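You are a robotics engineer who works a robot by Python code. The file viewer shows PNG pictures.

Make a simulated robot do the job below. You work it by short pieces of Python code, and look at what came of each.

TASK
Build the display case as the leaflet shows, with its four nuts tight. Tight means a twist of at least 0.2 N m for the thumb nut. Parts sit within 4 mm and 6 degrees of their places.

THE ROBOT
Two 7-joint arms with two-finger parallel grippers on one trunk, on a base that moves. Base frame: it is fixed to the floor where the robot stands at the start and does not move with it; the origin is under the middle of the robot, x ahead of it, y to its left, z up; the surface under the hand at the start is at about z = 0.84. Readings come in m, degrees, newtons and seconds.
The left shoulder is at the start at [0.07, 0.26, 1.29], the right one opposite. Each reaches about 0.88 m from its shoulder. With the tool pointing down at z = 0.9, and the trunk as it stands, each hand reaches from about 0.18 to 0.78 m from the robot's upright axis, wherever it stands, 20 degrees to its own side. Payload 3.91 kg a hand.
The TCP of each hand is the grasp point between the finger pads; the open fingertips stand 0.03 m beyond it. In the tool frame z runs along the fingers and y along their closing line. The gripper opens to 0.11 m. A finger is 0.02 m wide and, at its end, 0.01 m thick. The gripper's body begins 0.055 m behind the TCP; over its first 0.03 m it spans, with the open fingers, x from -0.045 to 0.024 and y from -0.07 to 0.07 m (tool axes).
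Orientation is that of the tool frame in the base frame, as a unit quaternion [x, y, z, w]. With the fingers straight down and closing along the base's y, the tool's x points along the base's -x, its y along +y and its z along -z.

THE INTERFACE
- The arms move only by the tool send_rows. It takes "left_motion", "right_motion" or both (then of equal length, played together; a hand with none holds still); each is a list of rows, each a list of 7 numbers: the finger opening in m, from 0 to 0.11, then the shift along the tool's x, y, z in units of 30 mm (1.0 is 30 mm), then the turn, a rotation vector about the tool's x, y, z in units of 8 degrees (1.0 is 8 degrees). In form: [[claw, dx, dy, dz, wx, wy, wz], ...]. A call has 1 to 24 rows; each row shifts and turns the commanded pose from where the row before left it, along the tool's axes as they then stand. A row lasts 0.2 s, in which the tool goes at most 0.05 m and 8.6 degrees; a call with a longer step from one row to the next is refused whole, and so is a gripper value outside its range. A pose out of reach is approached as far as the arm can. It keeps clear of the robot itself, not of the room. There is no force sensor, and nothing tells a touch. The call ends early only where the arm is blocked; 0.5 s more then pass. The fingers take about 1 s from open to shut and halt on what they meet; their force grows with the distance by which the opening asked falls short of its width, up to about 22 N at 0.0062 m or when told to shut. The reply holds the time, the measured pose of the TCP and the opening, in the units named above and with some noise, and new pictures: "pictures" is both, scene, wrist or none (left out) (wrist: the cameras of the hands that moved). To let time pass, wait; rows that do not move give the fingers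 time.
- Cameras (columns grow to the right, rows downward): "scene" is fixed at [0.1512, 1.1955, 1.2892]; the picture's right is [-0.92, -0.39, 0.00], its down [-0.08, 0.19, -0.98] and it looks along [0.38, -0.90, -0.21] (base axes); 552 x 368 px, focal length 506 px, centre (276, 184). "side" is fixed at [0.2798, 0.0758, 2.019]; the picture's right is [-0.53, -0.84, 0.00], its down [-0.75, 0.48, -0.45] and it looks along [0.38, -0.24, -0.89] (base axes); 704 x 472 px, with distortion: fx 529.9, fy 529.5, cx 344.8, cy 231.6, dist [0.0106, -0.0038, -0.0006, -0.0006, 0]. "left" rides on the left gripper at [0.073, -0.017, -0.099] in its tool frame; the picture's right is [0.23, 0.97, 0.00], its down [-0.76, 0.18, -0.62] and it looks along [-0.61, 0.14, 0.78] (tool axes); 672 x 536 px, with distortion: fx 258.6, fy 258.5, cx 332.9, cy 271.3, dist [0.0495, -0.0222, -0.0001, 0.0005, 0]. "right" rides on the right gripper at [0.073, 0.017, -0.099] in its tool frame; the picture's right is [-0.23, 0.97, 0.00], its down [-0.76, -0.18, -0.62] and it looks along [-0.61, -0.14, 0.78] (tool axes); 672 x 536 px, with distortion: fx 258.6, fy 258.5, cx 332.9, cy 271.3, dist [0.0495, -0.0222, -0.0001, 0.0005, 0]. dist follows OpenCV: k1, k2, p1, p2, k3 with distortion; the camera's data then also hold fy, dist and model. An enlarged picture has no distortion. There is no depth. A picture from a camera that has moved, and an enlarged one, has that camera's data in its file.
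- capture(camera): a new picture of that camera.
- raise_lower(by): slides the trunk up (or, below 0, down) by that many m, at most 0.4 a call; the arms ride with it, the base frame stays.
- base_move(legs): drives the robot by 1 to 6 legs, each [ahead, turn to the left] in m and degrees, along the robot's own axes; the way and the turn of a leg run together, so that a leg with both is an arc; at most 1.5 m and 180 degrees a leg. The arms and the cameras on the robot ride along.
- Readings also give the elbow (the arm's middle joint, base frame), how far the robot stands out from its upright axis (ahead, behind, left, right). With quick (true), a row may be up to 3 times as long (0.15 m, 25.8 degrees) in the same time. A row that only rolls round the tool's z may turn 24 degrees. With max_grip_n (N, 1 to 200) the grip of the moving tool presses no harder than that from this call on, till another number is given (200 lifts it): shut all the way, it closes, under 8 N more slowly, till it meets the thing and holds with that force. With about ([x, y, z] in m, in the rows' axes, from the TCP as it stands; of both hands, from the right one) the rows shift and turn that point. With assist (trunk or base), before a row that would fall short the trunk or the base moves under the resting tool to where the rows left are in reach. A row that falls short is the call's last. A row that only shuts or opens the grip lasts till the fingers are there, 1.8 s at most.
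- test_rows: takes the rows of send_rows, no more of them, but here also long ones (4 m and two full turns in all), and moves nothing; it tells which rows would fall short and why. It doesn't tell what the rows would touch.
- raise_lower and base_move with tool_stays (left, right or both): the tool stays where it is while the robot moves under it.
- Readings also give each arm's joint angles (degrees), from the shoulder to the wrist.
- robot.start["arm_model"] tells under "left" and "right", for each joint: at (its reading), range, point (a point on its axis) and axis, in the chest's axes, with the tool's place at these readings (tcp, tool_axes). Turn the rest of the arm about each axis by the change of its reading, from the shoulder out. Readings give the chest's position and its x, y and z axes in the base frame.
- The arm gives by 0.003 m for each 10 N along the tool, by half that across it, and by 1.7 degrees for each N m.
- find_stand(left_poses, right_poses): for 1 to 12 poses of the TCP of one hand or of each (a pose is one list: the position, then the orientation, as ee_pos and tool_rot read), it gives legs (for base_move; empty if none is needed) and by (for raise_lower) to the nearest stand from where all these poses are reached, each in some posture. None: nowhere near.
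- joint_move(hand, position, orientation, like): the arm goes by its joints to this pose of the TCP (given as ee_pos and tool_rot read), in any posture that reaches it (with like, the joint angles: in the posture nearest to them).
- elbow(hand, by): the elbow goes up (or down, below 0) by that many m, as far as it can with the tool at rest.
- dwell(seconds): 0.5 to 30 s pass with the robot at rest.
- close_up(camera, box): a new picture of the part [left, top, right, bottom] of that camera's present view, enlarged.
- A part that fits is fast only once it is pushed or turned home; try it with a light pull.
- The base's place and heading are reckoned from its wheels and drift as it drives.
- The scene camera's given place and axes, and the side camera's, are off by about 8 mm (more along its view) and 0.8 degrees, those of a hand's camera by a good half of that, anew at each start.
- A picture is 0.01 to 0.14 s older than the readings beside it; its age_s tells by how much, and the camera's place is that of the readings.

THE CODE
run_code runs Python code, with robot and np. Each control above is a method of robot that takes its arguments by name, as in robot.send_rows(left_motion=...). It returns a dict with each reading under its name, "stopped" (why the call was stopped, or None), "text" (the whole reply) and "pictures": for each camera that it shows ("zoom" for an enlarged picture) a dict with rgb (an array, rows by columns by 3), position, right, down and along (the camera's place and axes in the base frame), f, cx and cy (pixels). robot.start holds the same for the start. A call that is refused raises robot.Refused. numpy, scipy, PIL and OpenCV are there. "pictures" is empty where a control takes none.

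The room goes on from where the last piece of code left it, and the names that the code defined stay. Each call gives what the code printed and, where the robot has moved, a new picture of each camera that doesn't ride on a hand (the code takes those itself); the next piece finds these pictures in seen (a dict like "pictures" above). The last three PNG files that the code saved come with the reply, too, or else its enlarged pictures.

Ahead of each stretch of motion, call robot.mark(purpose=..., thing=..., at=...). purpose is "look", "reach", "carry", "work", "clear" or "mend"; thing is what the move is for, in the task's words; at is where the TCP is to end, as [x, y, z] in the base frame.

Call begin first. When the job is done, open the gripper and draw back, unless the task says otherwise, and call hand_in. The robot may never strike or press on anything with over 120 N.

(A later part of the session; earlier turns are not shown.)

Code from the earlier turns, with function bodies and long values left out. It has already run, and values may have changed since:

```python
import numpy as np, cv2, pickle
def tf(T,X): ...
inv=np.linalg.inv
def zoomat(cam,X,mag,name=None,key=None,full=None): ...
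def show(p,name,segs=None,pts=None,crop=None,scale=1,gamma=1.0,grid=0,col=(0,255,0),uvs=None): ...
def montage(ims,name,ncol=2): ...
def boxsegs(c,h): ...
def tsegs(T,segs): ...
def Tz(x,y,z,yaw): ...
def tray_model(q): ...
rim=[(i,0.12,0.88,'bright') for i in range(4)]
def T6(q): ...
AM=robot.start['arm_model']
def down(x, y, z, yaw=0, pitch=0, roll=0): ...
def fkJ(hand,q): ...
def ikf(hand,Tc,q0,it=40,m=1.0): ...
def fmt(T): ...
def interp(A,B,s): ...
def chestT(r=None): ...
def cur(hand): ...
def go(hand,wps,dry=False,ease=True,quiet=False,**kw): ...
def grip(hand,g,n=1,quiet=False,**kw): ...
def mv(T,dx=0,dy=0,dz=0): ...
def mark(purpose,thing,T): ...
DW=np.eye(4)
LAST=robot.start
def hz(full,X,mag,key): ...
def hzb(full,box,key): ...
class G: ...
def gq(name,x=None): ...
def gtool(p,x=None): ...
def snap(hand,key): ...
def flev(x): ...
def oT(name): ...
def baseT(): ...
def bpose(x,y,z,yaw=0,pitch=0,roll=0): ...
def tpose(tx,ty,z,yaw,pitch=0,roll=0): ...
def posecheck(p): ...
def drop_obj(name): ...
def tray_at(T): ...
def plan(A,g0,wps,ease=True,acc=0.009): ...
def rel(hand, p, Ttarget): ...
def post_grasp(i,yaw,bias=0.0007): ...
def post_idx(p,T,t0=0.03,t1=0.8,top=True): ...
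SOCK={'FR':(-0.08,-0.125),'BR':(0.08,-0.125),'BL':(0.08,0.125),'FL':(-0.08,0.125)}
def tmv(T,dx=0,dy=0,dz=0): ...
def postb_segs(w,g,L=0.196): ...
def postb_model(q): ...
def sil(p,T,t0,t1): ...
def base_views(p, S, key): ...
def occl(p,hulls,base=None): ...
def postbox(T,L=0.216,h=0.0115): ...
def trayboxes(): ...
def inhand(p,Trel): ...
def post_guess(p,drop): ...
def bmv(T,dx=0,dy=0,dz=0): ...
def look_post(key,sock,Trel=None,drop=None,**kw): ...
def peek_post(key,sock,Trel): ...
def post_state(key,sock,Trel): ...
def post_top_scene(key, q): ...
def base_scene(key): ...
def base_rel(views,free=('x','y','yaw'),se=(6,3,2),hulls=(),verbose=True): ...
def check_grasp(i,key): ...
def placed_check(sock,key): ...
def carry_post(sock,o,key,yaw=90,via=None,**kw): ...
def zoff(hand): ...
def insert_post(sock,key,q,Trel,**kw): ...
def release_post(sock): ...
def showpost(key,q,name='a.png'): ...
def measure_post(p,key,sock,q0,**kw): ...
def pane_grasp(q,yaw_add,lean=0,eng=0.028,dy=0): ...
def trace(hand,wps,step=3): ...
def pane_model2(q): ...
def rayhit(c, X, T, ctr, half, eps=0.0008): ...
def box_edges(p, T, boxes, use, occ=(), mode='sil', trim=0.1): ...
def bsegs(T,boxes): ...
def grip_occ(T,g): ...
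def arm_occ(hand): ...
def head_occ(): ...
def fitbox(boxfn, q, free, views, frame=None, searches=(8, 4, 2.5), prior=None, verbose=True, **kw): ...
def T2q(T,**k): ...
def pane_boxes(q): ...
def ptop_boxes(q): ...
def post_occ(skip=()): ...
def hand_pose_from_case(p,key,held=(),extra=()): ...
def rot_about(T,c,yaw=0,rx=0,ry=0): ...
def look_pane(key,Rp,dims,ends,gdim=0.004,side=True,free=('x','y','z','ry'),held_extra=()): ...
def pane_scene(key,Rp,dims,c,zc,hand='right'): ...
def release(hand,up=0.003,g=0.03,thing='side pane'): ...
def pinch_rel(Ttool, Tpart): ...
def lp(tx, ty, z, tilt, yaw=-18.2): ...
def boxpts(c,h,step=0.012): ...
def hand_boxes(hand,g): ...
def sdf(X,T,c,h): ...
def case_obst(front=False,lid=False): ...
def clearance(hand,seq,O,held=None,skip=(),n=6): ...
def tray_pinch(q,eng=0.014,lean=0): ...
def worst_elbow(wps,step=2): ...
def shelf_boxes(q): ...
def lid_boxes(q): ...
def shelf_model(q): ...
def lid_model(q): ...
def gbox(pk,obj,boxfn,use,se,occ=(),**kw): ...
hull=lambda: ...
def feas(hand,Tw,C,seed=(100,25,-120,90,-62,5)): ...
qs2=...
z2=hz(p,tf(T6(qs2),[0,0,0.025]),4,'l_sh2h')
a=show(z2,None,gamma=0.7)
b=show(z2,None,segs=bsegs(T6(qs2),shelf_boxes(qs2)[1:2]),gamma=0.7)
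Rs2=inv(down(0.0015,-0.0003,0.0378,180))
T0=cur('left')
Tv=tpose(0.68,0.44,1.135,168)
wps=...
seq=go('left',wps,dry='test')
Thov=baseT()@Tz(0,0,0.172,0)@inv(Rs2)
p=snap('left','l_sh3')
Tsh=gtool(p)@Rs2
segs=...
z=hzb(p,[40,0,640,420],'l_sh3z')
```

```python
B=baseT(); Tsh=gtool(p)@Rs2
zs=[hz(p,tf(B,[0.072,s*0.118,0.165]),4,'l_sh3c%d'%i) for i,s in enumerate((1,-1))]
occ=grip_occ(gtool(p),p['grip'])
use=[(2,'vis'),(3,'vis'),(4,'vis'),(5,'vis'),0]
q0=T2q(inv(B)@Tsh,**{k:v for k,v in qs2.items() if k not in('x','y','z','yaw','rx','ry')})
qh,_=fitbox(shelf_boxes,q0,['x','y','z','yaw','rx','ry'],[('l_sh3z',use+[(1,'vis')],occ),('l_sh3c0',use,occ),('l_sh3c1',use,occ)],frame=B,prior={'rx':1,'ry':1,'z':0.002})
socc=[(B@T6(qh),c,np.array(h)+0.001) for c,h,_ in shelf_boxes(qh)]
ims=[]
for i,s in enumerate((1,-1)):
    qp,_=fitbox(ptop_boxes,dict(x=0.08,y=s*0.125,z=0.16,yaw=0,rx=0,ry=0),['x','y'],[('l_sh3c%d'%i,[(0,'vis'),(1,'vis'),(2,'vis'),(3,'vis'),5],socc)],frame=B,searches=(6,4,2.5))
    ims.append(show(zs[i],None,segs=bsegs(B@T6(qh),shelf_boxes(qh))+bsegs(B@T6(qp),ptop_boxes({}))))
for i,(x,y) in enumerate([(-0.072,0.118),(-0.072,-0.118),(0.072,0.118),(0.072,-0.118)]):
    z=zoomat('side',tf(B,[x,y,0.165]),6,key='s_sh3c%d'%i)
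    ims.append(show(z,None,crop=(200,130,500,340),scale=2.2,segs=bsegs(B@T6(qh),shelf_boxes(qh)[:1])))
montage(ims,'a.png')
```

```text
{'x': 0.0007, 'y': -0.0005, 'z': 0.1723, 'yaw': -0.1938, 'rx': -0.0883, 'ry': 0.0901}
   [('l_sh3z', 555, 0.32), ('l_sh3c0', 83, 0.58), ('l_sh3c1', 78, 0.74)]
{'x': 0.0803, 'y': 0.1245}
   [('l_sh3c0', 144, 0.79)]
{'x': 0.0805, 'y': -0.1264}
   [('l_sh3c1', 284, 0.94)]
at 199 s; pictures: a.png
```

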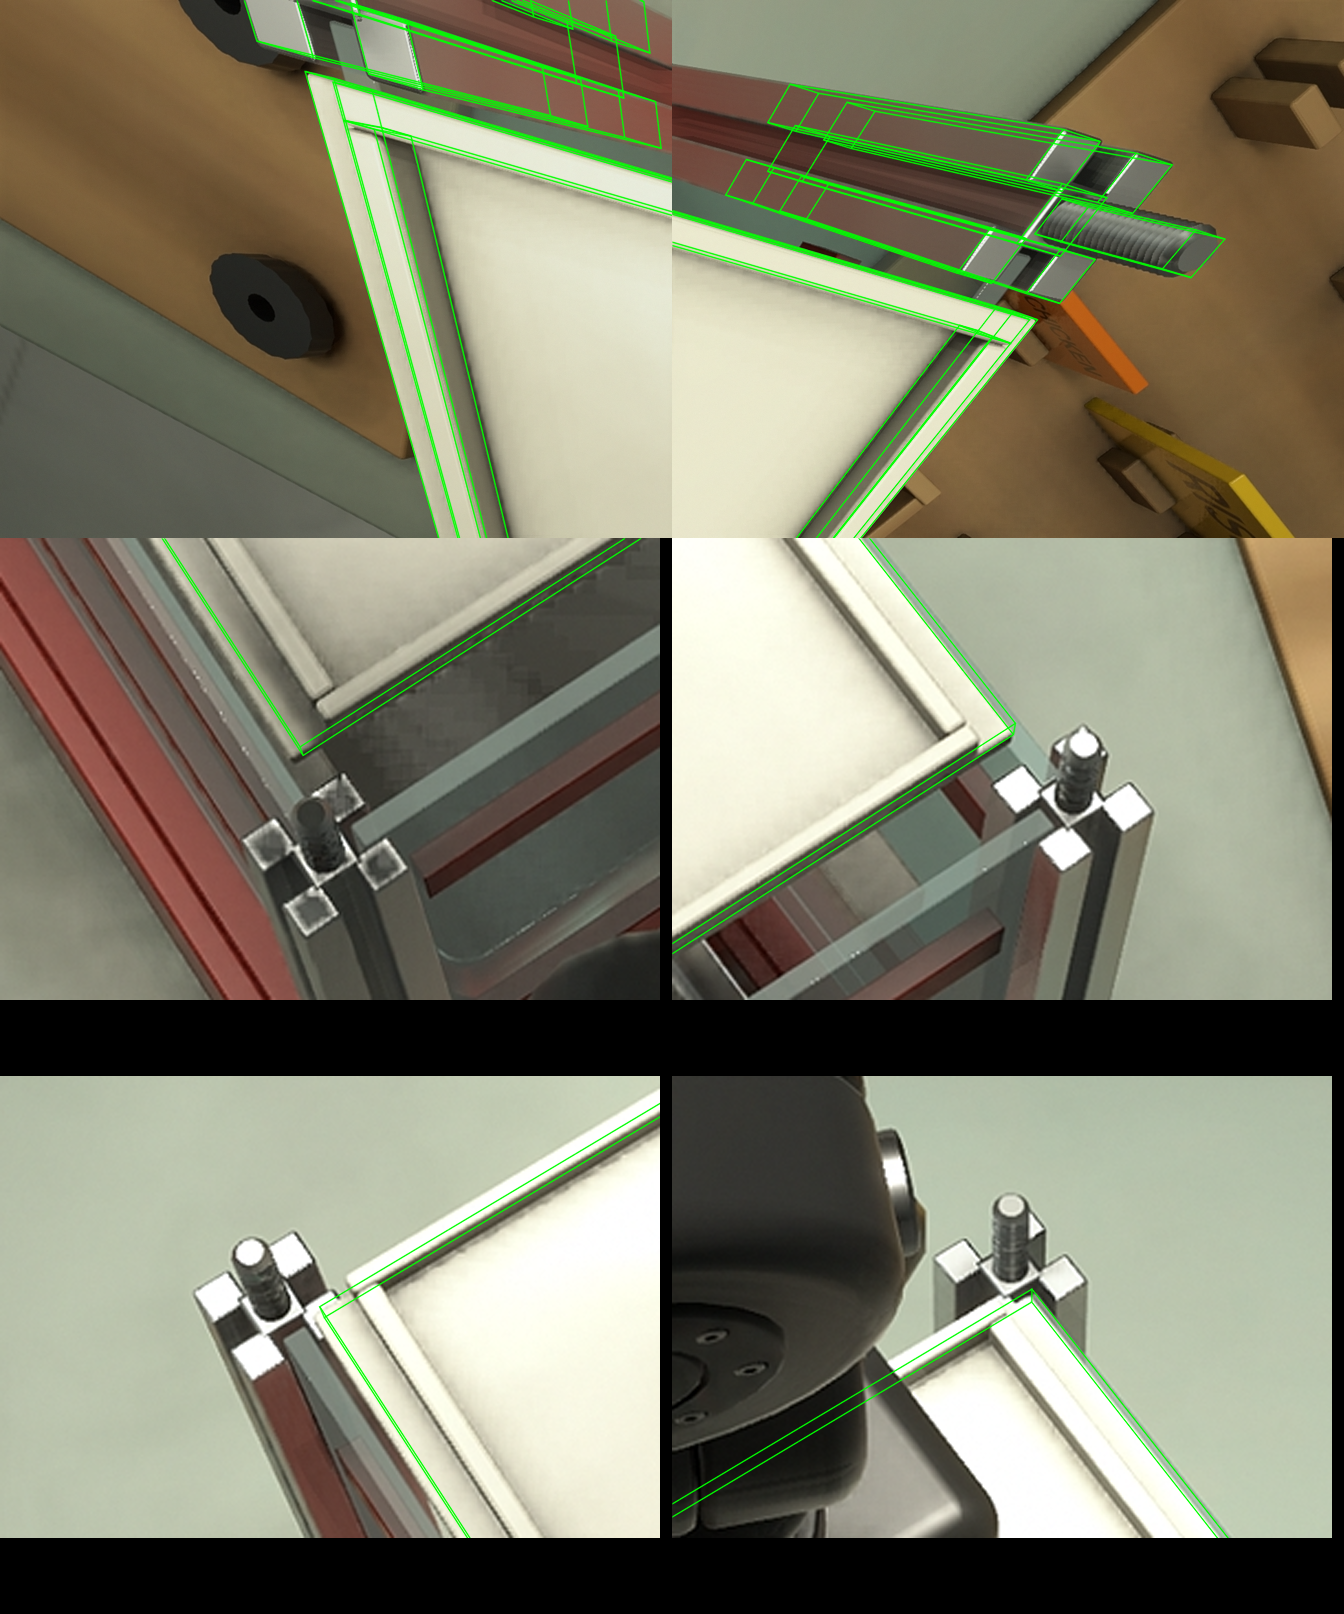

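```python
Tc=rot_about(bmv(cur('left'),-0.0003,-0.0005,0),cur('left')[:3,3],yaw=0.12)
go('left',[dict(T=mv(Tc,dz=-0.026),v=0.007)])
p=snap('left','l_sh4'); Tsh=gtool(p)@Rs2; print(fmt(inv(B)@Tsh@Rs2*1) if False else T2q(inv(B)@Tsh))
z=hzb(p,[40,0,640,420],'l_sh4z')
q0=T2q(inv(B)@Tsh,**{k:v for k,v in qs2.items() if k not in('x','y','z','yaw','rx','ry')})
qh,_=fitbox(shelf_boxes,q0,['x','y','z','yaw','rx','ry'],[('l_sh4z',use+[(1,'vis')],grip_occ(gtool(p),p['grip'])+post_occ())],frame=B,prior={'rx':1,'ry':1,'z':0.002})
ims=[]
for i,(x,y) in enumerate([(-0.072,0.118),(-0.072,-0.118),(0.072,0.118),(0.072,-0.118)]):
    z=zoomat('side',tf(B,[x,y,0.15]),6,key='s_sh4c%d'%i)
    ims.append(show(z,None,crop=(200,130,500,340),scale=2.2))
montage(ims,'a.png')
```

```text
t=200.5 left at [ 0.658  -0.11    1.0686] ypr [-177.65    0.12   -0.23] | off cmd mm [ 0.6  0.1 -0.5] deg [-0.23  0.11  0.2 ] grip 0.0079
   q [96.4, -10.2, -113.5, 83.4, -66.0, 8.9, 21.7] elbow(t) [0.605 0.319 1.424] chest z 1.3951
{'x': np.float64(0.0007269013116373291), 'y': np.float64(-0.00023961411783005038), 'z': np.float64(0.14512341235902027), 'rx': np.float64(-0.19548105043551425), 'ry': np.float64(0.028775934264543165), 'yaw': np.float64(0.2484091455419619)}
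{'x': 0.0006, 'y': -0.0005, 'z': 0.1453, 'yaw': 0.2149, 'rx': -0.0435, 'ry': 0.2287}
   [('l_sh4z', 554, 0.25)]
at 200 s; pictures: scene, side, a.png
```

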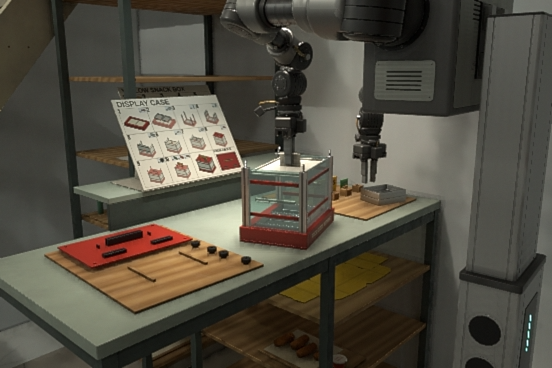

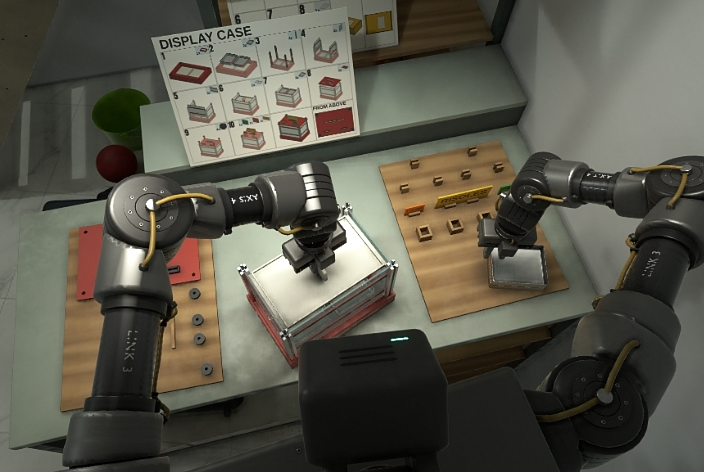

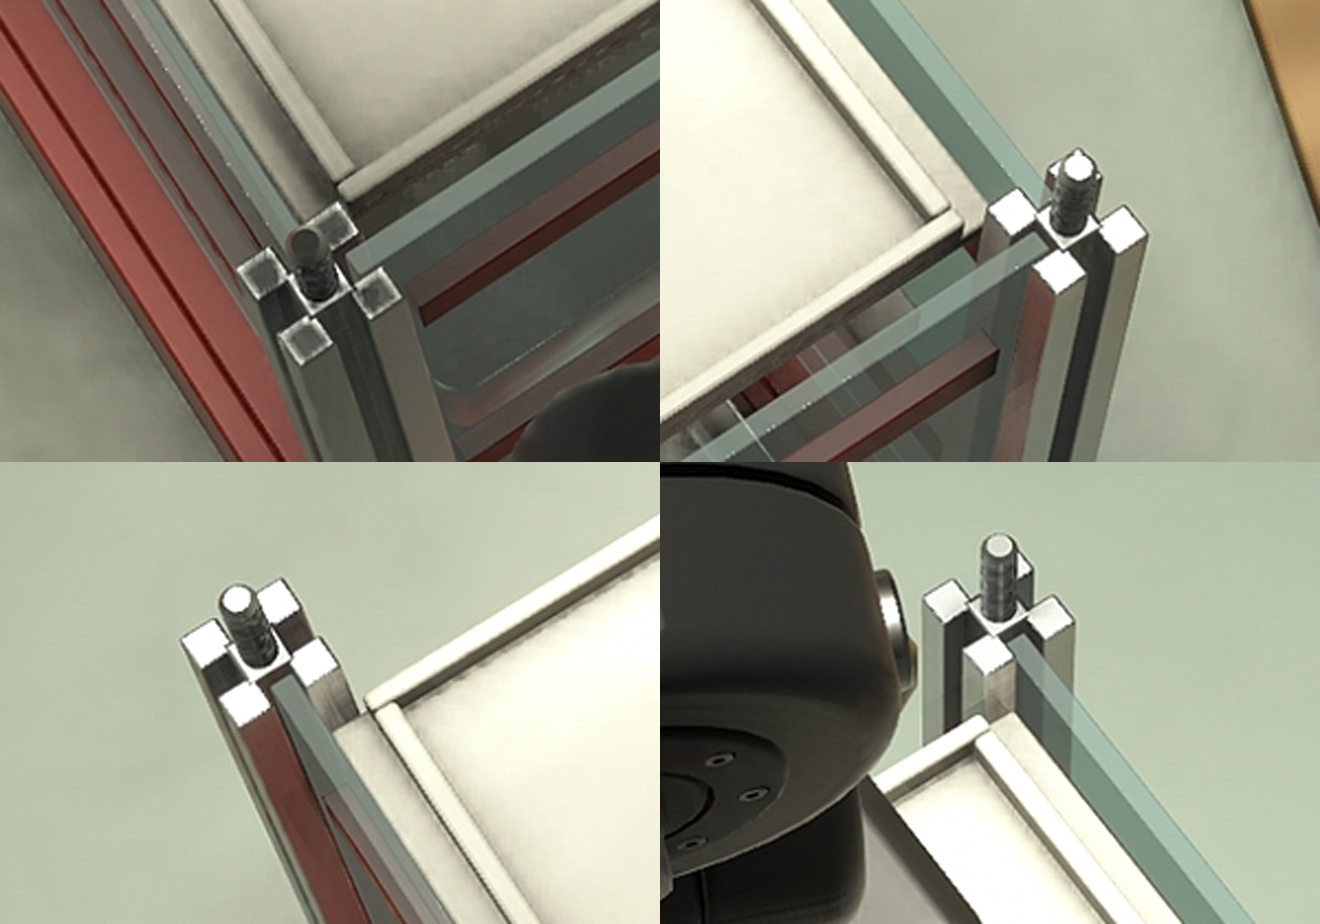

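```python
Tc=rot_about(cur('left'),cur('left')[:3,3],yaw=-0.1)
dz=0.0815-0.1453
go('left',[dict(T=mv(Tc,dz=dz+0.008),v=0.014,b=0.004),dict(T=mv(Tc,dz=dz),v=0.005)])
p=snap('left','l_sh5'); Tsh=gtool(p)@Rs2
z=hzb(p,[40,0,640,420],'l_sh5z')
q0=T2q(inv(B)@Tsh,**{k:v for k,v in qs2.items() if k not in('x','y','z','yaw','rx','ry')}); print({k:round(float(q0[k]),4) for k in('x','y','z','yaw','rx','ry')})
qh,_=fitbox(shelf_boxes,q0,['x','y','z','yaw','rx','ry'],[('l_sh5z',use+[(1,'vis')],grip_occ(gtool(p),p['grip'])+post_occ())],frame=B,prior={'rx':1,'ry':1,'z':0.002})
z1=zoomat('scene',tf(B,[0,0,0.09]),4,key='c_sh5'); z2=zoomat('side',tf(B,[0,0,0.09]),3.5,key='s_sh5')
sg=bsegs(B@T6(qh),shelf_boxes(qh)[:1])
montage([show(z,None),show(z1,None,gamma=0.8),show(z2,None,segs=sg),show(z1,None,gamma=0.8,segs=sg)],'a.png')
```

```text
t=202.0 left at [ 0.6587 -0.111   1.006 ] ypr [-177.65    0.     -0.11] | off cmd mm [ 1.3 -0.9  0.7] deg [-0.11 -0.    0.3 ] grip 0.0079
   q [89.3, -12.1, -117.8, 77.4, -62.7, 5.0, 18.5] elbow(t) [0.606 0.309 1.377] chest z 1.3951
{'x': 0.0008, 'y': -0.0008, 'z': 0.0825, 'yaw': 0.3014, 'rx': -0.0137, 'ry': -0.0008}
{'x': 0.0008, 'y': -0.001, 'z': 0.0827, 'yaw': 0.2588, 'rx': 0.1695, 'ry': 0.1291}
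   [('l_sh5z', 553, 0.25)]
at 202 s; pictures: scene, side, a.png
```

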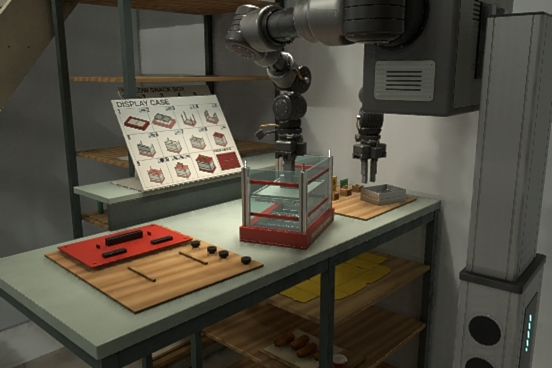

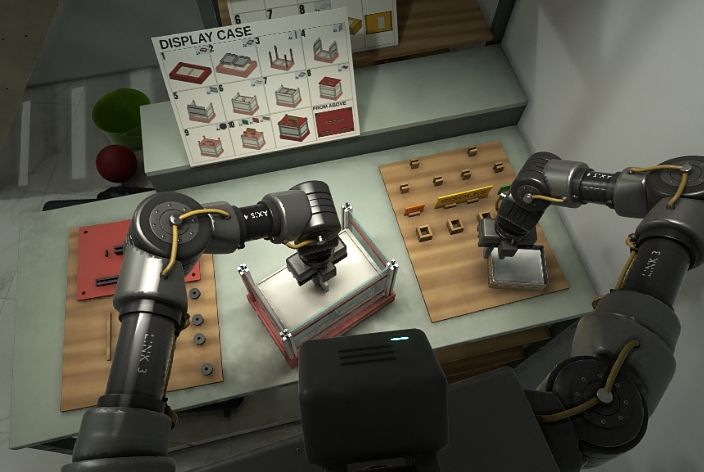

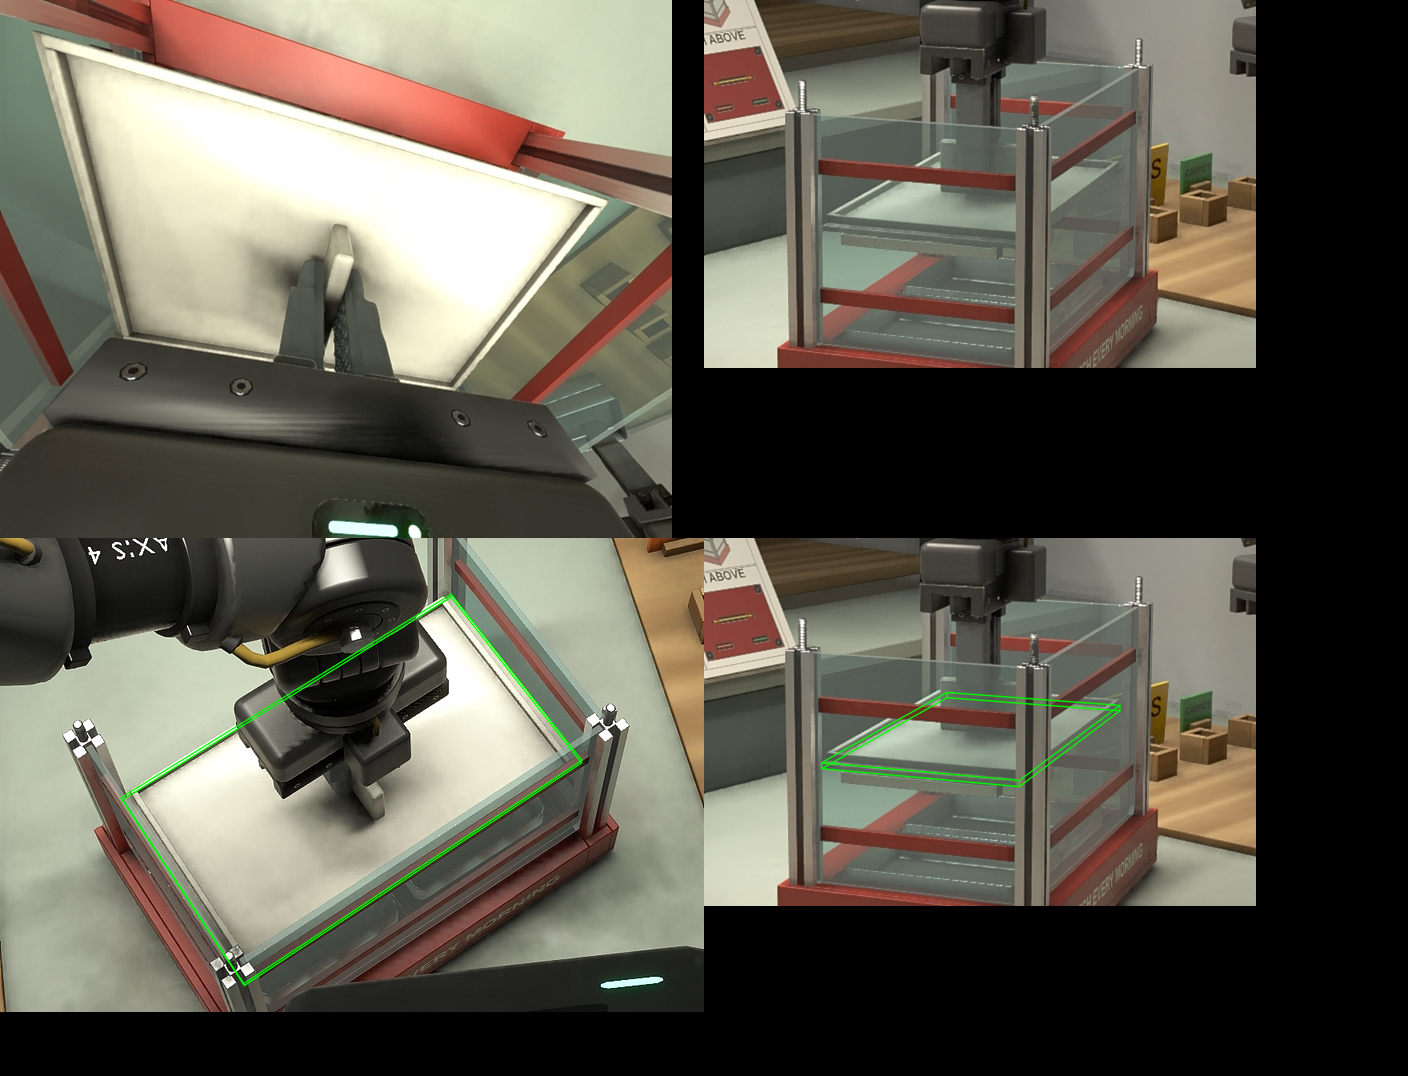

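```python
z1=zoomat('scene',tf(B,[0.02,0.12,0.08]),8,key='c_sh5b')
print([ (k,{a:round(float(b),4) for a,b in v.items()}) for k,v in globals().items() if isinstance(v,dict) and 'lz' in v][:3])
sg=tsegs(B,boxsegs((0,0.118,0.0755),(0.055,0.005,0.0025)))
a=show(z1,None,gamma=0.8,scale=2); b=show(z1,None,gamma=0.8,scale=2,segs=sg+bsegs(B@T6(qh),shelf_boxes(qh)[:1]))
montage([a,b],'a.png',ncol=1)
```

```text
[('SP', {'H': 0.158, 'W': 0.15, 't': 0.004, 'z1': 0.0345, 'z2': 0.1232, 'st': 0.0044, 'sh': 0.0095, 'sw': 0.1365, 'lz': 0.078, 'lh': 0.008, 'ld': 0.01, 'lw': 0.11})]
at 202 s; pictures: a.png
```

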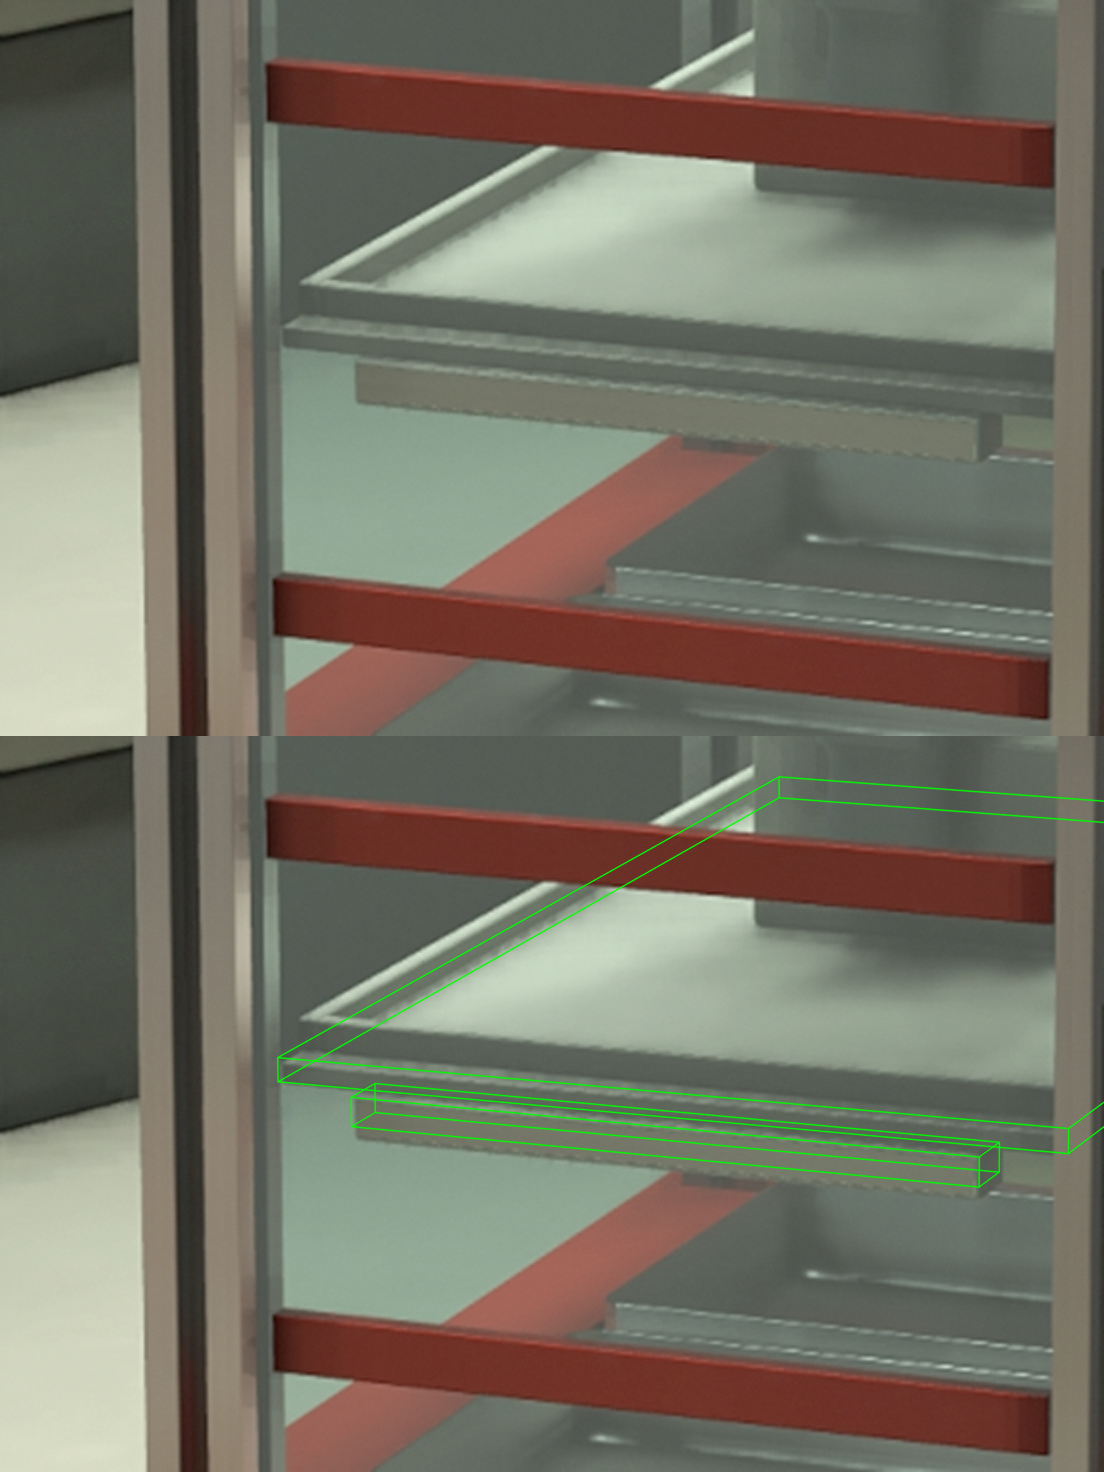

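```python
print(gq('lid'))
ql=gq('lid'); Tl=Tz(ql['x'],ql['y'],ql['z'],ql['yaw']); Rl=inv(down(0.0095,0,0.033,90))
NUT=[(0.823,0.13),(0.762,0.152),(0.72,0.167),(0.651,0.183)]
ax=(DW@chestT())[:2,3]; hd=np.degrees(np.arctan2(*(DW@chestT())[1::-1,0])); print(ax,hd)
print(feas('left',Tl@inv(Rl),Tz(ax[0],ax[1],1.29,-27)))
def mind(hand,Tw,C,seed=(100,25,-120,90,-62,5)):
    best=None
    for q7 in(-120,0,120):
        q,e=ikf(hand,inv(C)@Tw,list(seed)+[q7],it=80,m=3)
        if best is None or e<best[1]-1e-5: best=(q,e)
    return best
for h in(-20,-24,-27,-30):
  for cz in(1.25,1.29,1.33):
    C=Tz(ax[0],ax[1],cz,h); out=[]
    poses={'lid':Tl@inv(Rl),'lidup':mv(Tl@inv(Rl),dz=0.08),'lidpl':B@Tz(0,0,0.2,0)@inv(Rl)}
    for k,(x,y) in SOCK.items(): poses[k]=bpose(x,y,0.215,180); poses[k+'up']=bpose(x,y,0.25,180)
    for i,n in enumerate(NUT): poses['n%d'%i]=down(n[0],n[1],0.885,160)
    for k,T in poses.items():
        q,e=mind('left',T,C); out.append('%s:%d%s'%(k,q[3],'' if e<1e-3 else '!%d'%(e*1e3)))
    print(h,cz,' '.join(out))
print(AM['left']['range'])
```

```text
{'x': np.float64(0.9873275850367974), 'y': np.float64(0.19866829964774022), 'z': np.float64(0.8620249576987362), 'yaw': np.float64(-21.816223976399613), 'L': np.float64(0.2794409297761445), 'W': np.float64(0.19008157438375217), 't': np.float64(0.004), 'rx0': np.float64(0.010259898134537374), 'rg': 0.004, 'rw': np.float64(0.0061352194641978485), 'rl': np.float64(0.09922710355681941), 'rh': np.float64(0.019267948062999342), 'sx': np.float64(-0.06175374881221714), 'sy': np.float64(0.06597807807504258), 'sw': np.float64(0.015897637521211375), 'sl': np.float64(0.05815650241053417), 'sh': np.float64(0.009671141529665025), 'py': np.float64(0.07250283008497527), 'pw': 0.015, 'pt': 0.003, 'ph': 0.01}
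[0.2113 0.0647] -15.16411571177125
[[  81.1534   24.5805 -121.1421   22.7347  -66.854    27.8832 -168.6442]
 [  82.1584   25.628  -123.3298   26.4163  -64.8142   28.4796 -165.4684]
 [  83.1856   26.3695 -126.0428   29.5997  -62.502    29.5037 -162.2763]
 [  84.2269   26.887  -129.0115   32.409   -59.9859   30.6942 -159.1067]
 [  85.274    27.2295 -132.1168   34.9302  -57.295    31.9322 -155.9565]
 [  86.3171   27.4261 -135.2978   37.2157  -54.4467   33.1578 -152.818 ]
 [  87.3454   27.4961 -138.5192   39.2984  -51.4538   34.3384 -149.6847]
 [  88.3483   27.4529 -141.7587   41.1998  -48.3276   35.4555 -146.552 ]
 [  89.3163   27.3084 -145.       42.9372  -45.0779   36.4959 -143.4164]]
-20 1.25 lid:31!2 lidup:30 lidpl:90 FR:73!18 FRup:72!19 BR:63!52 BRup:58!58 BL:103 BLup:101 FL:131 FLup:130 n0:87 n1:104 n2:115 n3:130
-20 1.29 lid:38!11 lidup:27 lidpl:91 FR:73!18 FRup:73!18 BR:61!56 BRup:63!56 BL:103 BLup:103 FL:132 FLup:131 n0:83 n1:100 n2:112 n3:125
-20 1.33 lid:9!25 lidup:31!2 lidpl:91 FR:73!19 FRup:73!18 BR:41!25 BRup:61!53 BL:103 BLup:103 FL:131 FLup:132 n0:83 n1:95 n2:105 n3:119
-24 1.25 lid:36 lidup:42 lidpl:95 FR:72 FRup:70 BR:41!9 BRup:60!10 BL:108 BLup:106 FL:135 FLup:134 n0:92 n1:109 n2:119 n3:133
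-24 1.29 lid:29 lidup:40 lidpl:97 FR:74 FRup:72 BR:39!6 BRup:41!8 BL:108 BLup:108 FL:136 FLup:135 n0:88 n1:105 n2:114 n3:128
-24 1.33 lid:5 lidup:36 lidpl:97 FR:74 FRup:74 BR:37!5 BRup:39!6 BL:108 BLup:108 FL:135 FLup:136 n0:84 n1:100 n2:109 n3:122
-27 1.25 lid:44 lidup:49 lidpl:99 FR:78 FRup:75 BR:43 BRup:41 BL:111 BLup:110 FL:138 FLup:137 n0:96 n1:113 n2:122 n3:136
-27 1.29 lid:39 lidup:48 lidpl:100 FR:79 FRup:78 BR:44 BRup:43 BL:112 BLup:112 FL:139 FLup:139 n0:92 n1:109 n2:117 n3:130
-27 1.33 lid:30 lidup:44 lidpl:101 FR:79 FRup:79 BR:49 BRup:44 BL:113 BLup:112 FL:138 FLup:139 n0:87 n1:103 n2:112 n3:125
-30 1.25 lid:51 lidup:55 lidpl:103 FR:82 FRup:80 BR:52 BRup:50 BL:115 BLup:114 FL:141 FLup:140 n0:99 n1:115 n2:124 n3:138
-30 1.29 lid:46 lidup:54 lidpl:104 FR:83 FRup:82 BR:55 BRup:52 BL:116 BLup:115 FL:141 FLup:141 n0:95 n1:110 n2:120 n3:133
-30 1.33 lid:39 lidup:51 lidpl:104 FR:83 FRup:83 BR:52 BRup:56 BL:115 BLup:116 FL:141 FLup:141 n0:91 n1:106 n2:114 n3:127
[[-66.0, 170.0], [-23.0, 147.0], [-147.0, 147.0], [2.0, 144.0], [-84.0, 84.0], [-115.0, 115.0], [-172.0, 172.0]]
at 202 s; pictures: none, as the robot has not moved
```

```python
T,J,Pp=fkJ('left',LAST['left_joint angles']); print('q7 axis in tool',inv(T)[:3,:3]@J[3:,6], 'point',tf(inv(T),Pp[6]), 'wrist',tf(inv(T),Pp[5]))
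Rl=inv(down(0.0098,0,0.033,270))
C_now=DW@chestT(); C_new=Tz(ax[0],ax[1],1.29,-28)
Tpre=mv(Tl@inv(Rl),dz=0.075); Tpark=C_now@inv(C_new)@Tpre; print(fmt(Tpark))
T0=cur('left')
wps=[dict(T=mv(T0,dz=0.10),v=0.03,b=0.03,g=0.03),dict(T=mv(interp(T0,Tpark,0.35),dz=0.10),v=0.04,b=0.08),dict(T=Tpark,v=0.04,g=0.04)]
seq=go('left',wps,dry='test')
O=case_obst(front=True); O['shelf']=(B,(0,0,0.08),(0.07,0.121,0.002))
clearance('left',seq,O)
trace('left',wps)
```

```text
q7 axis in tool [ 0.  0. -1.] point [ 0.0001  0.     -0.135 ] wrist [ 0.0001  0.     -0.19  ]
[0.9478 0.3663 1.075 ] ypr [-98.98  -0.01   0.02]
sim: rows 22 worst 0.0 end q [  94.   34. -124.   46.  -68.   24.   22.] min elbow ty 0.310
every row is in reach
closest: [('tip1', 'shelf', 14, 0), ('tip-1', 'shelf', 14, 0), ('tip-1', 'studBL', 26, 8), ('tip1', 'studBL', 29, 9), ('fin1', 'shelf', 40, 0), ('fin-1', 'shelf', 40, 0)]
0 [0.658 0.104 1.017] [-178.   -0.   -0.] [  91.  -12. -117.   79.  -63.    5.   19.] [0.605 0.31  1.384] 0.0
3 [0.659 0.106 1.09 ] [-178.    0.    0.] [  98.   -9. -111.   85.  -68.   10.   22.] [0.605 0.323 1.437] 0.0
6 [0.672 0.166 1.113] [-169.   -0.    0.] [ 100.   -0. -110.   92.  -70.   10.   28.] [0.609 0.383 1.453] 0.0
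9 [0.698 0.278 1.124] [-153.   -0.    0.] [ 102.   15. -111.   96.  -71.    9.   34.] [0.598 0.481 1.46 ] 0.0
12 [0.724 0.39  1.115] [-137.   -0.    0.] [ 101.   27. -114.   93.  -71.    9.   34.] [0.572 0.557 1.451] 0.0
15 [0.749 0.501 1.098] [-120.   -0.    0.] [ 100.   35. -117.   81.  -70.   11.   31.] [0.547 0.603 1.436] 0.0
18 [0.773 0.605 1.082] [-105.   -0.    0.] [  97.   36. -121.   60.  -69.   18.   25.] [0.543 0.613 1.416] 0.0
21 [0.783 0.648 1.075] [-99.  -0.   0.] [  94.   34. -124.   46.  -68.   24.   22.] [0.552 0.601 1.402] 0.0
at 202 s; pictures: scene, side
```

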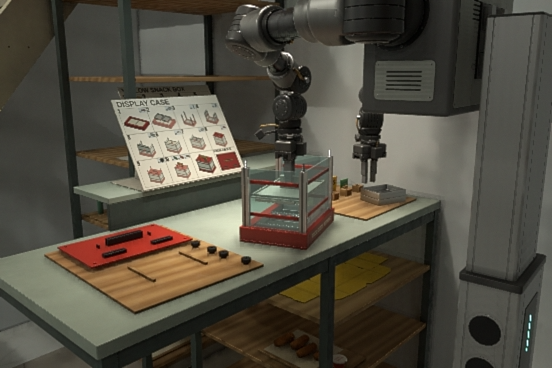

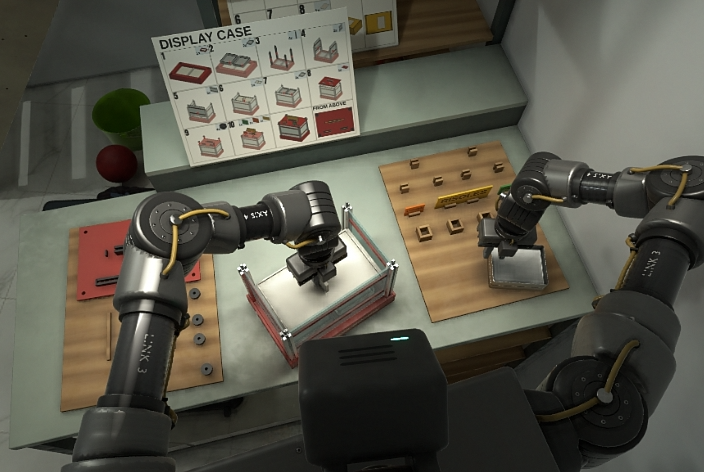

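```python
mark('clear','shelf',Tpark)
grip('left',0.03,quiet=True)
wps[0]['T']=mv(T0,dz=0.11)
go('left',wps)
p=snap('left','l_park')
z2=zoomat('side',tf(B,[0,0,0.09]),3.5,key='s_sh6'); z1=zoomat('scene',tf(B,[0,0,0.09]),4,key='c_sh6')
socc=post_occ()+head_occ()
qsh,_=fitbox(shelf_boxes,qh,['x','y','yaw'],[('s_sh6',[(1,'vis'),(2,'vis'),(3,'vis'),(4,'vis'),(5,'vis')],socc)],frame=B,searches=(5,3,2.5))
montage([show(p,None),show(z1,None,gamma=0.8),show(z2,None,segs=bsegs(B@T6(qsh),shelf_boxes(qsh))),show(z2,None)],'a.png')
```

```text
t=207.7 left at [0.9472 0.3644 1.0737] ypr [-98.87   0.16  -0.01] | off cmd mm [-0.6 -1.9 -1.3] deg [-0.18 -0.    0.11] grip 0.0402
   q [94.4, 33.8, -125.1, 46.3, -67.6, 24.8, 22.7] elbow(t) [0.549 0.602 1.4  ] chest z 1.3935
{'x': -0.0007, 'y': -0.0005, 'yaw': 0.2397}
   [('s_sh6', 610, 0.31)]
at 208 s; pictures: scene, side, a.png
```

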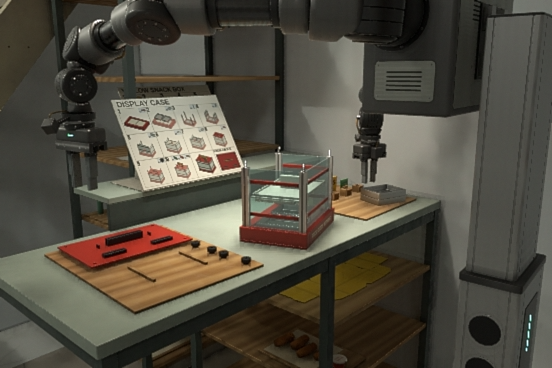

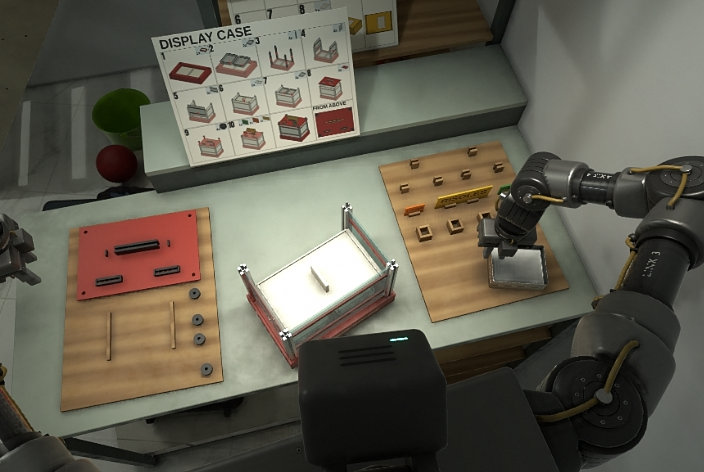

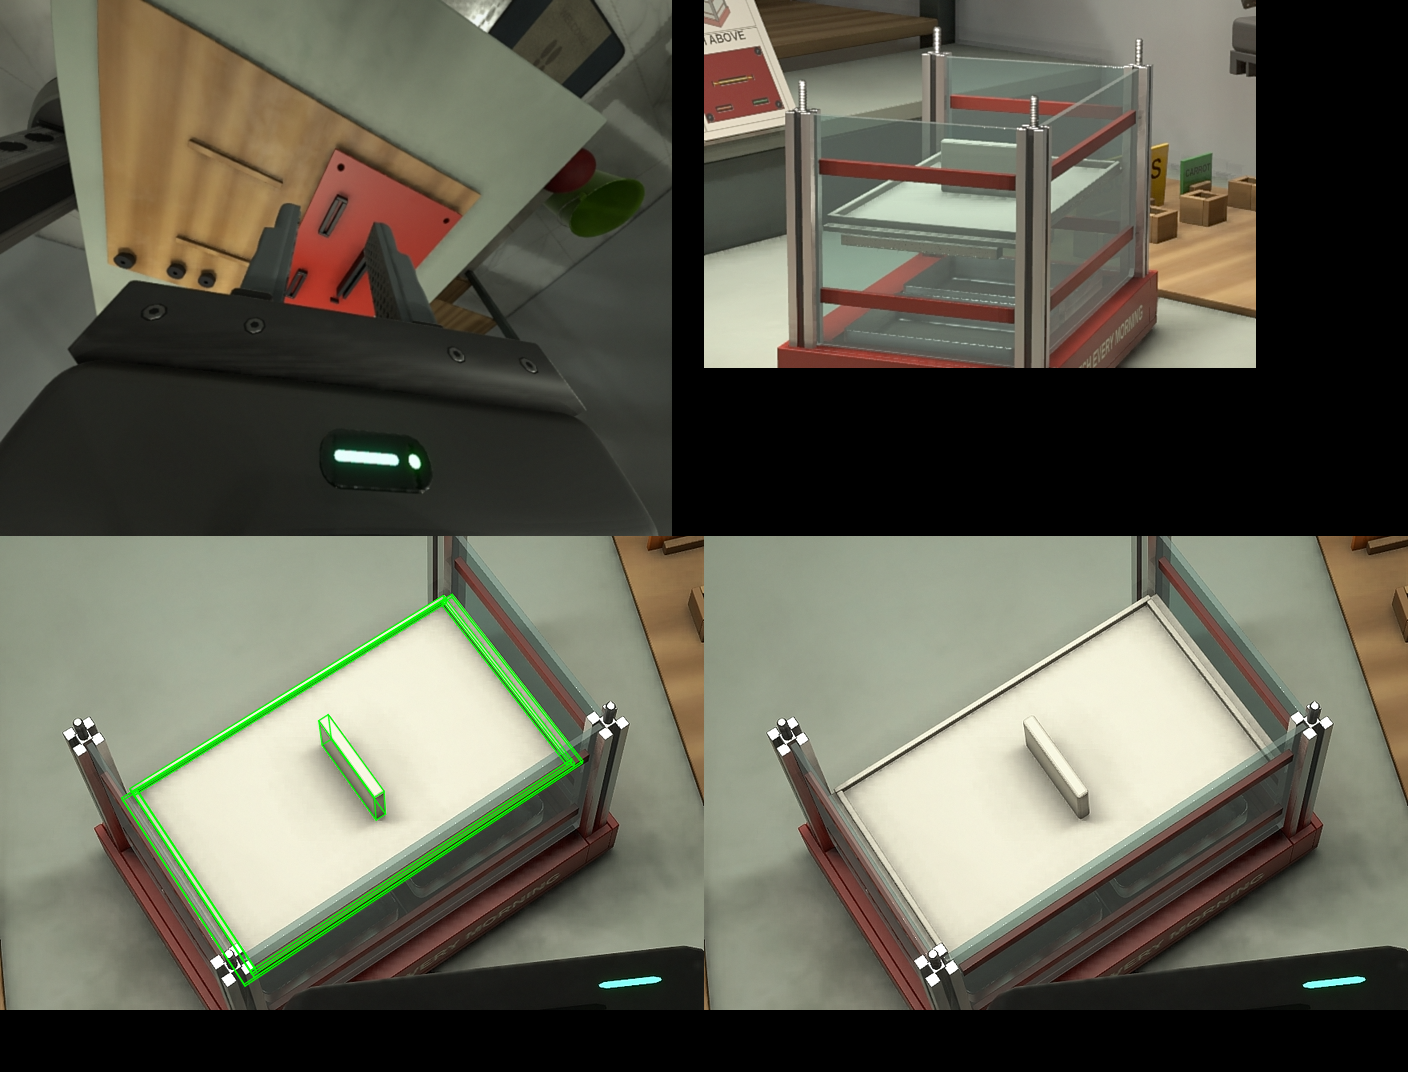

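```python
SHELF=qsh
p=snap('right','r_tB0'); qt=gq('trayB'); print({k:round(float(v),4) for k,v in qt.items()})
print('rim',rim if 'rim' in globals() else None)
sg=tray_model(qt); print(len(sg))
z=hz(p,[qt['x'],qt['y'],qt['z']],2,'r_tB0z'); z2=zoomat('side',[qt['x'],qt['y'],qt['z']],6,key='s_tB0'); z3=zoomat('scene',[qt['x'],qt['y'],qt['z']],6,key='c_tB0')
montage([show(z,None,segs=sg),show(z2,None,segs=sg),show(z,None),show(z3,None,segs=sg)],'a.png')
print(fmt(tray_pinch(qt)), fmt(cur('right')))
print([ (k,i.get('idx')) for k,i in G.items.items() if k[1]=='trayB'])
```

```text
{'x': 0.4746, 'y': -0.5335, 'z': 0.8925, 'yaw': 53.7644, 'L': 0.1238, 'W': 0.0987, 'h': 0.022}
rim [(0, 0.12, 0.88, 'bright'), (1, 0.12, 0.88, 'bright'), (2, 0.12, 0.88, 'bright'), (3, 0.12, 0.88, 'bright')]
12
[ 0.5111 -0.4836  0.9085] ypr [143.76  -0.    -0.  ] [ 0.5173 -0.4834  0.951 ] ypr [144.31   0.04   0.1 ]
[(('s_tB', 'trayB'), [(0, 0.12, 0.88, 'bright'), (1, 0.12, 0.88, 'bright'), (2, 0.12, 0.88, 'bright'), (3, 0.12, 0.88, 'bright')]), (('r_tB', 'trayB'), [(0, 0.12, 0.88, 'bright'), (1, 0.12, 0.88, 'bright'), (2, 0.12, 0.88, 'bright'), (3, 0.12, 0.88, 'bright')]), (('r_A0tB', 'trayB'), [(0, 0.12, 0.88, 'bright'), (1, 0.12, 0.88, 'bright'), (2, 0.12, 0.88, 'bright'), (3, 0.12, 0.88, 'bright')]), (('r_B0t', 'trayB'), [(0, 0.12, 0.88, 'bright'), (1, 0.12, 0.88, 'bright'), (2, 0.12, 0.88, 'bright'), (3, 0.12, 0.88, 'bright')])]
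at 208 s; pictures: a.png
```

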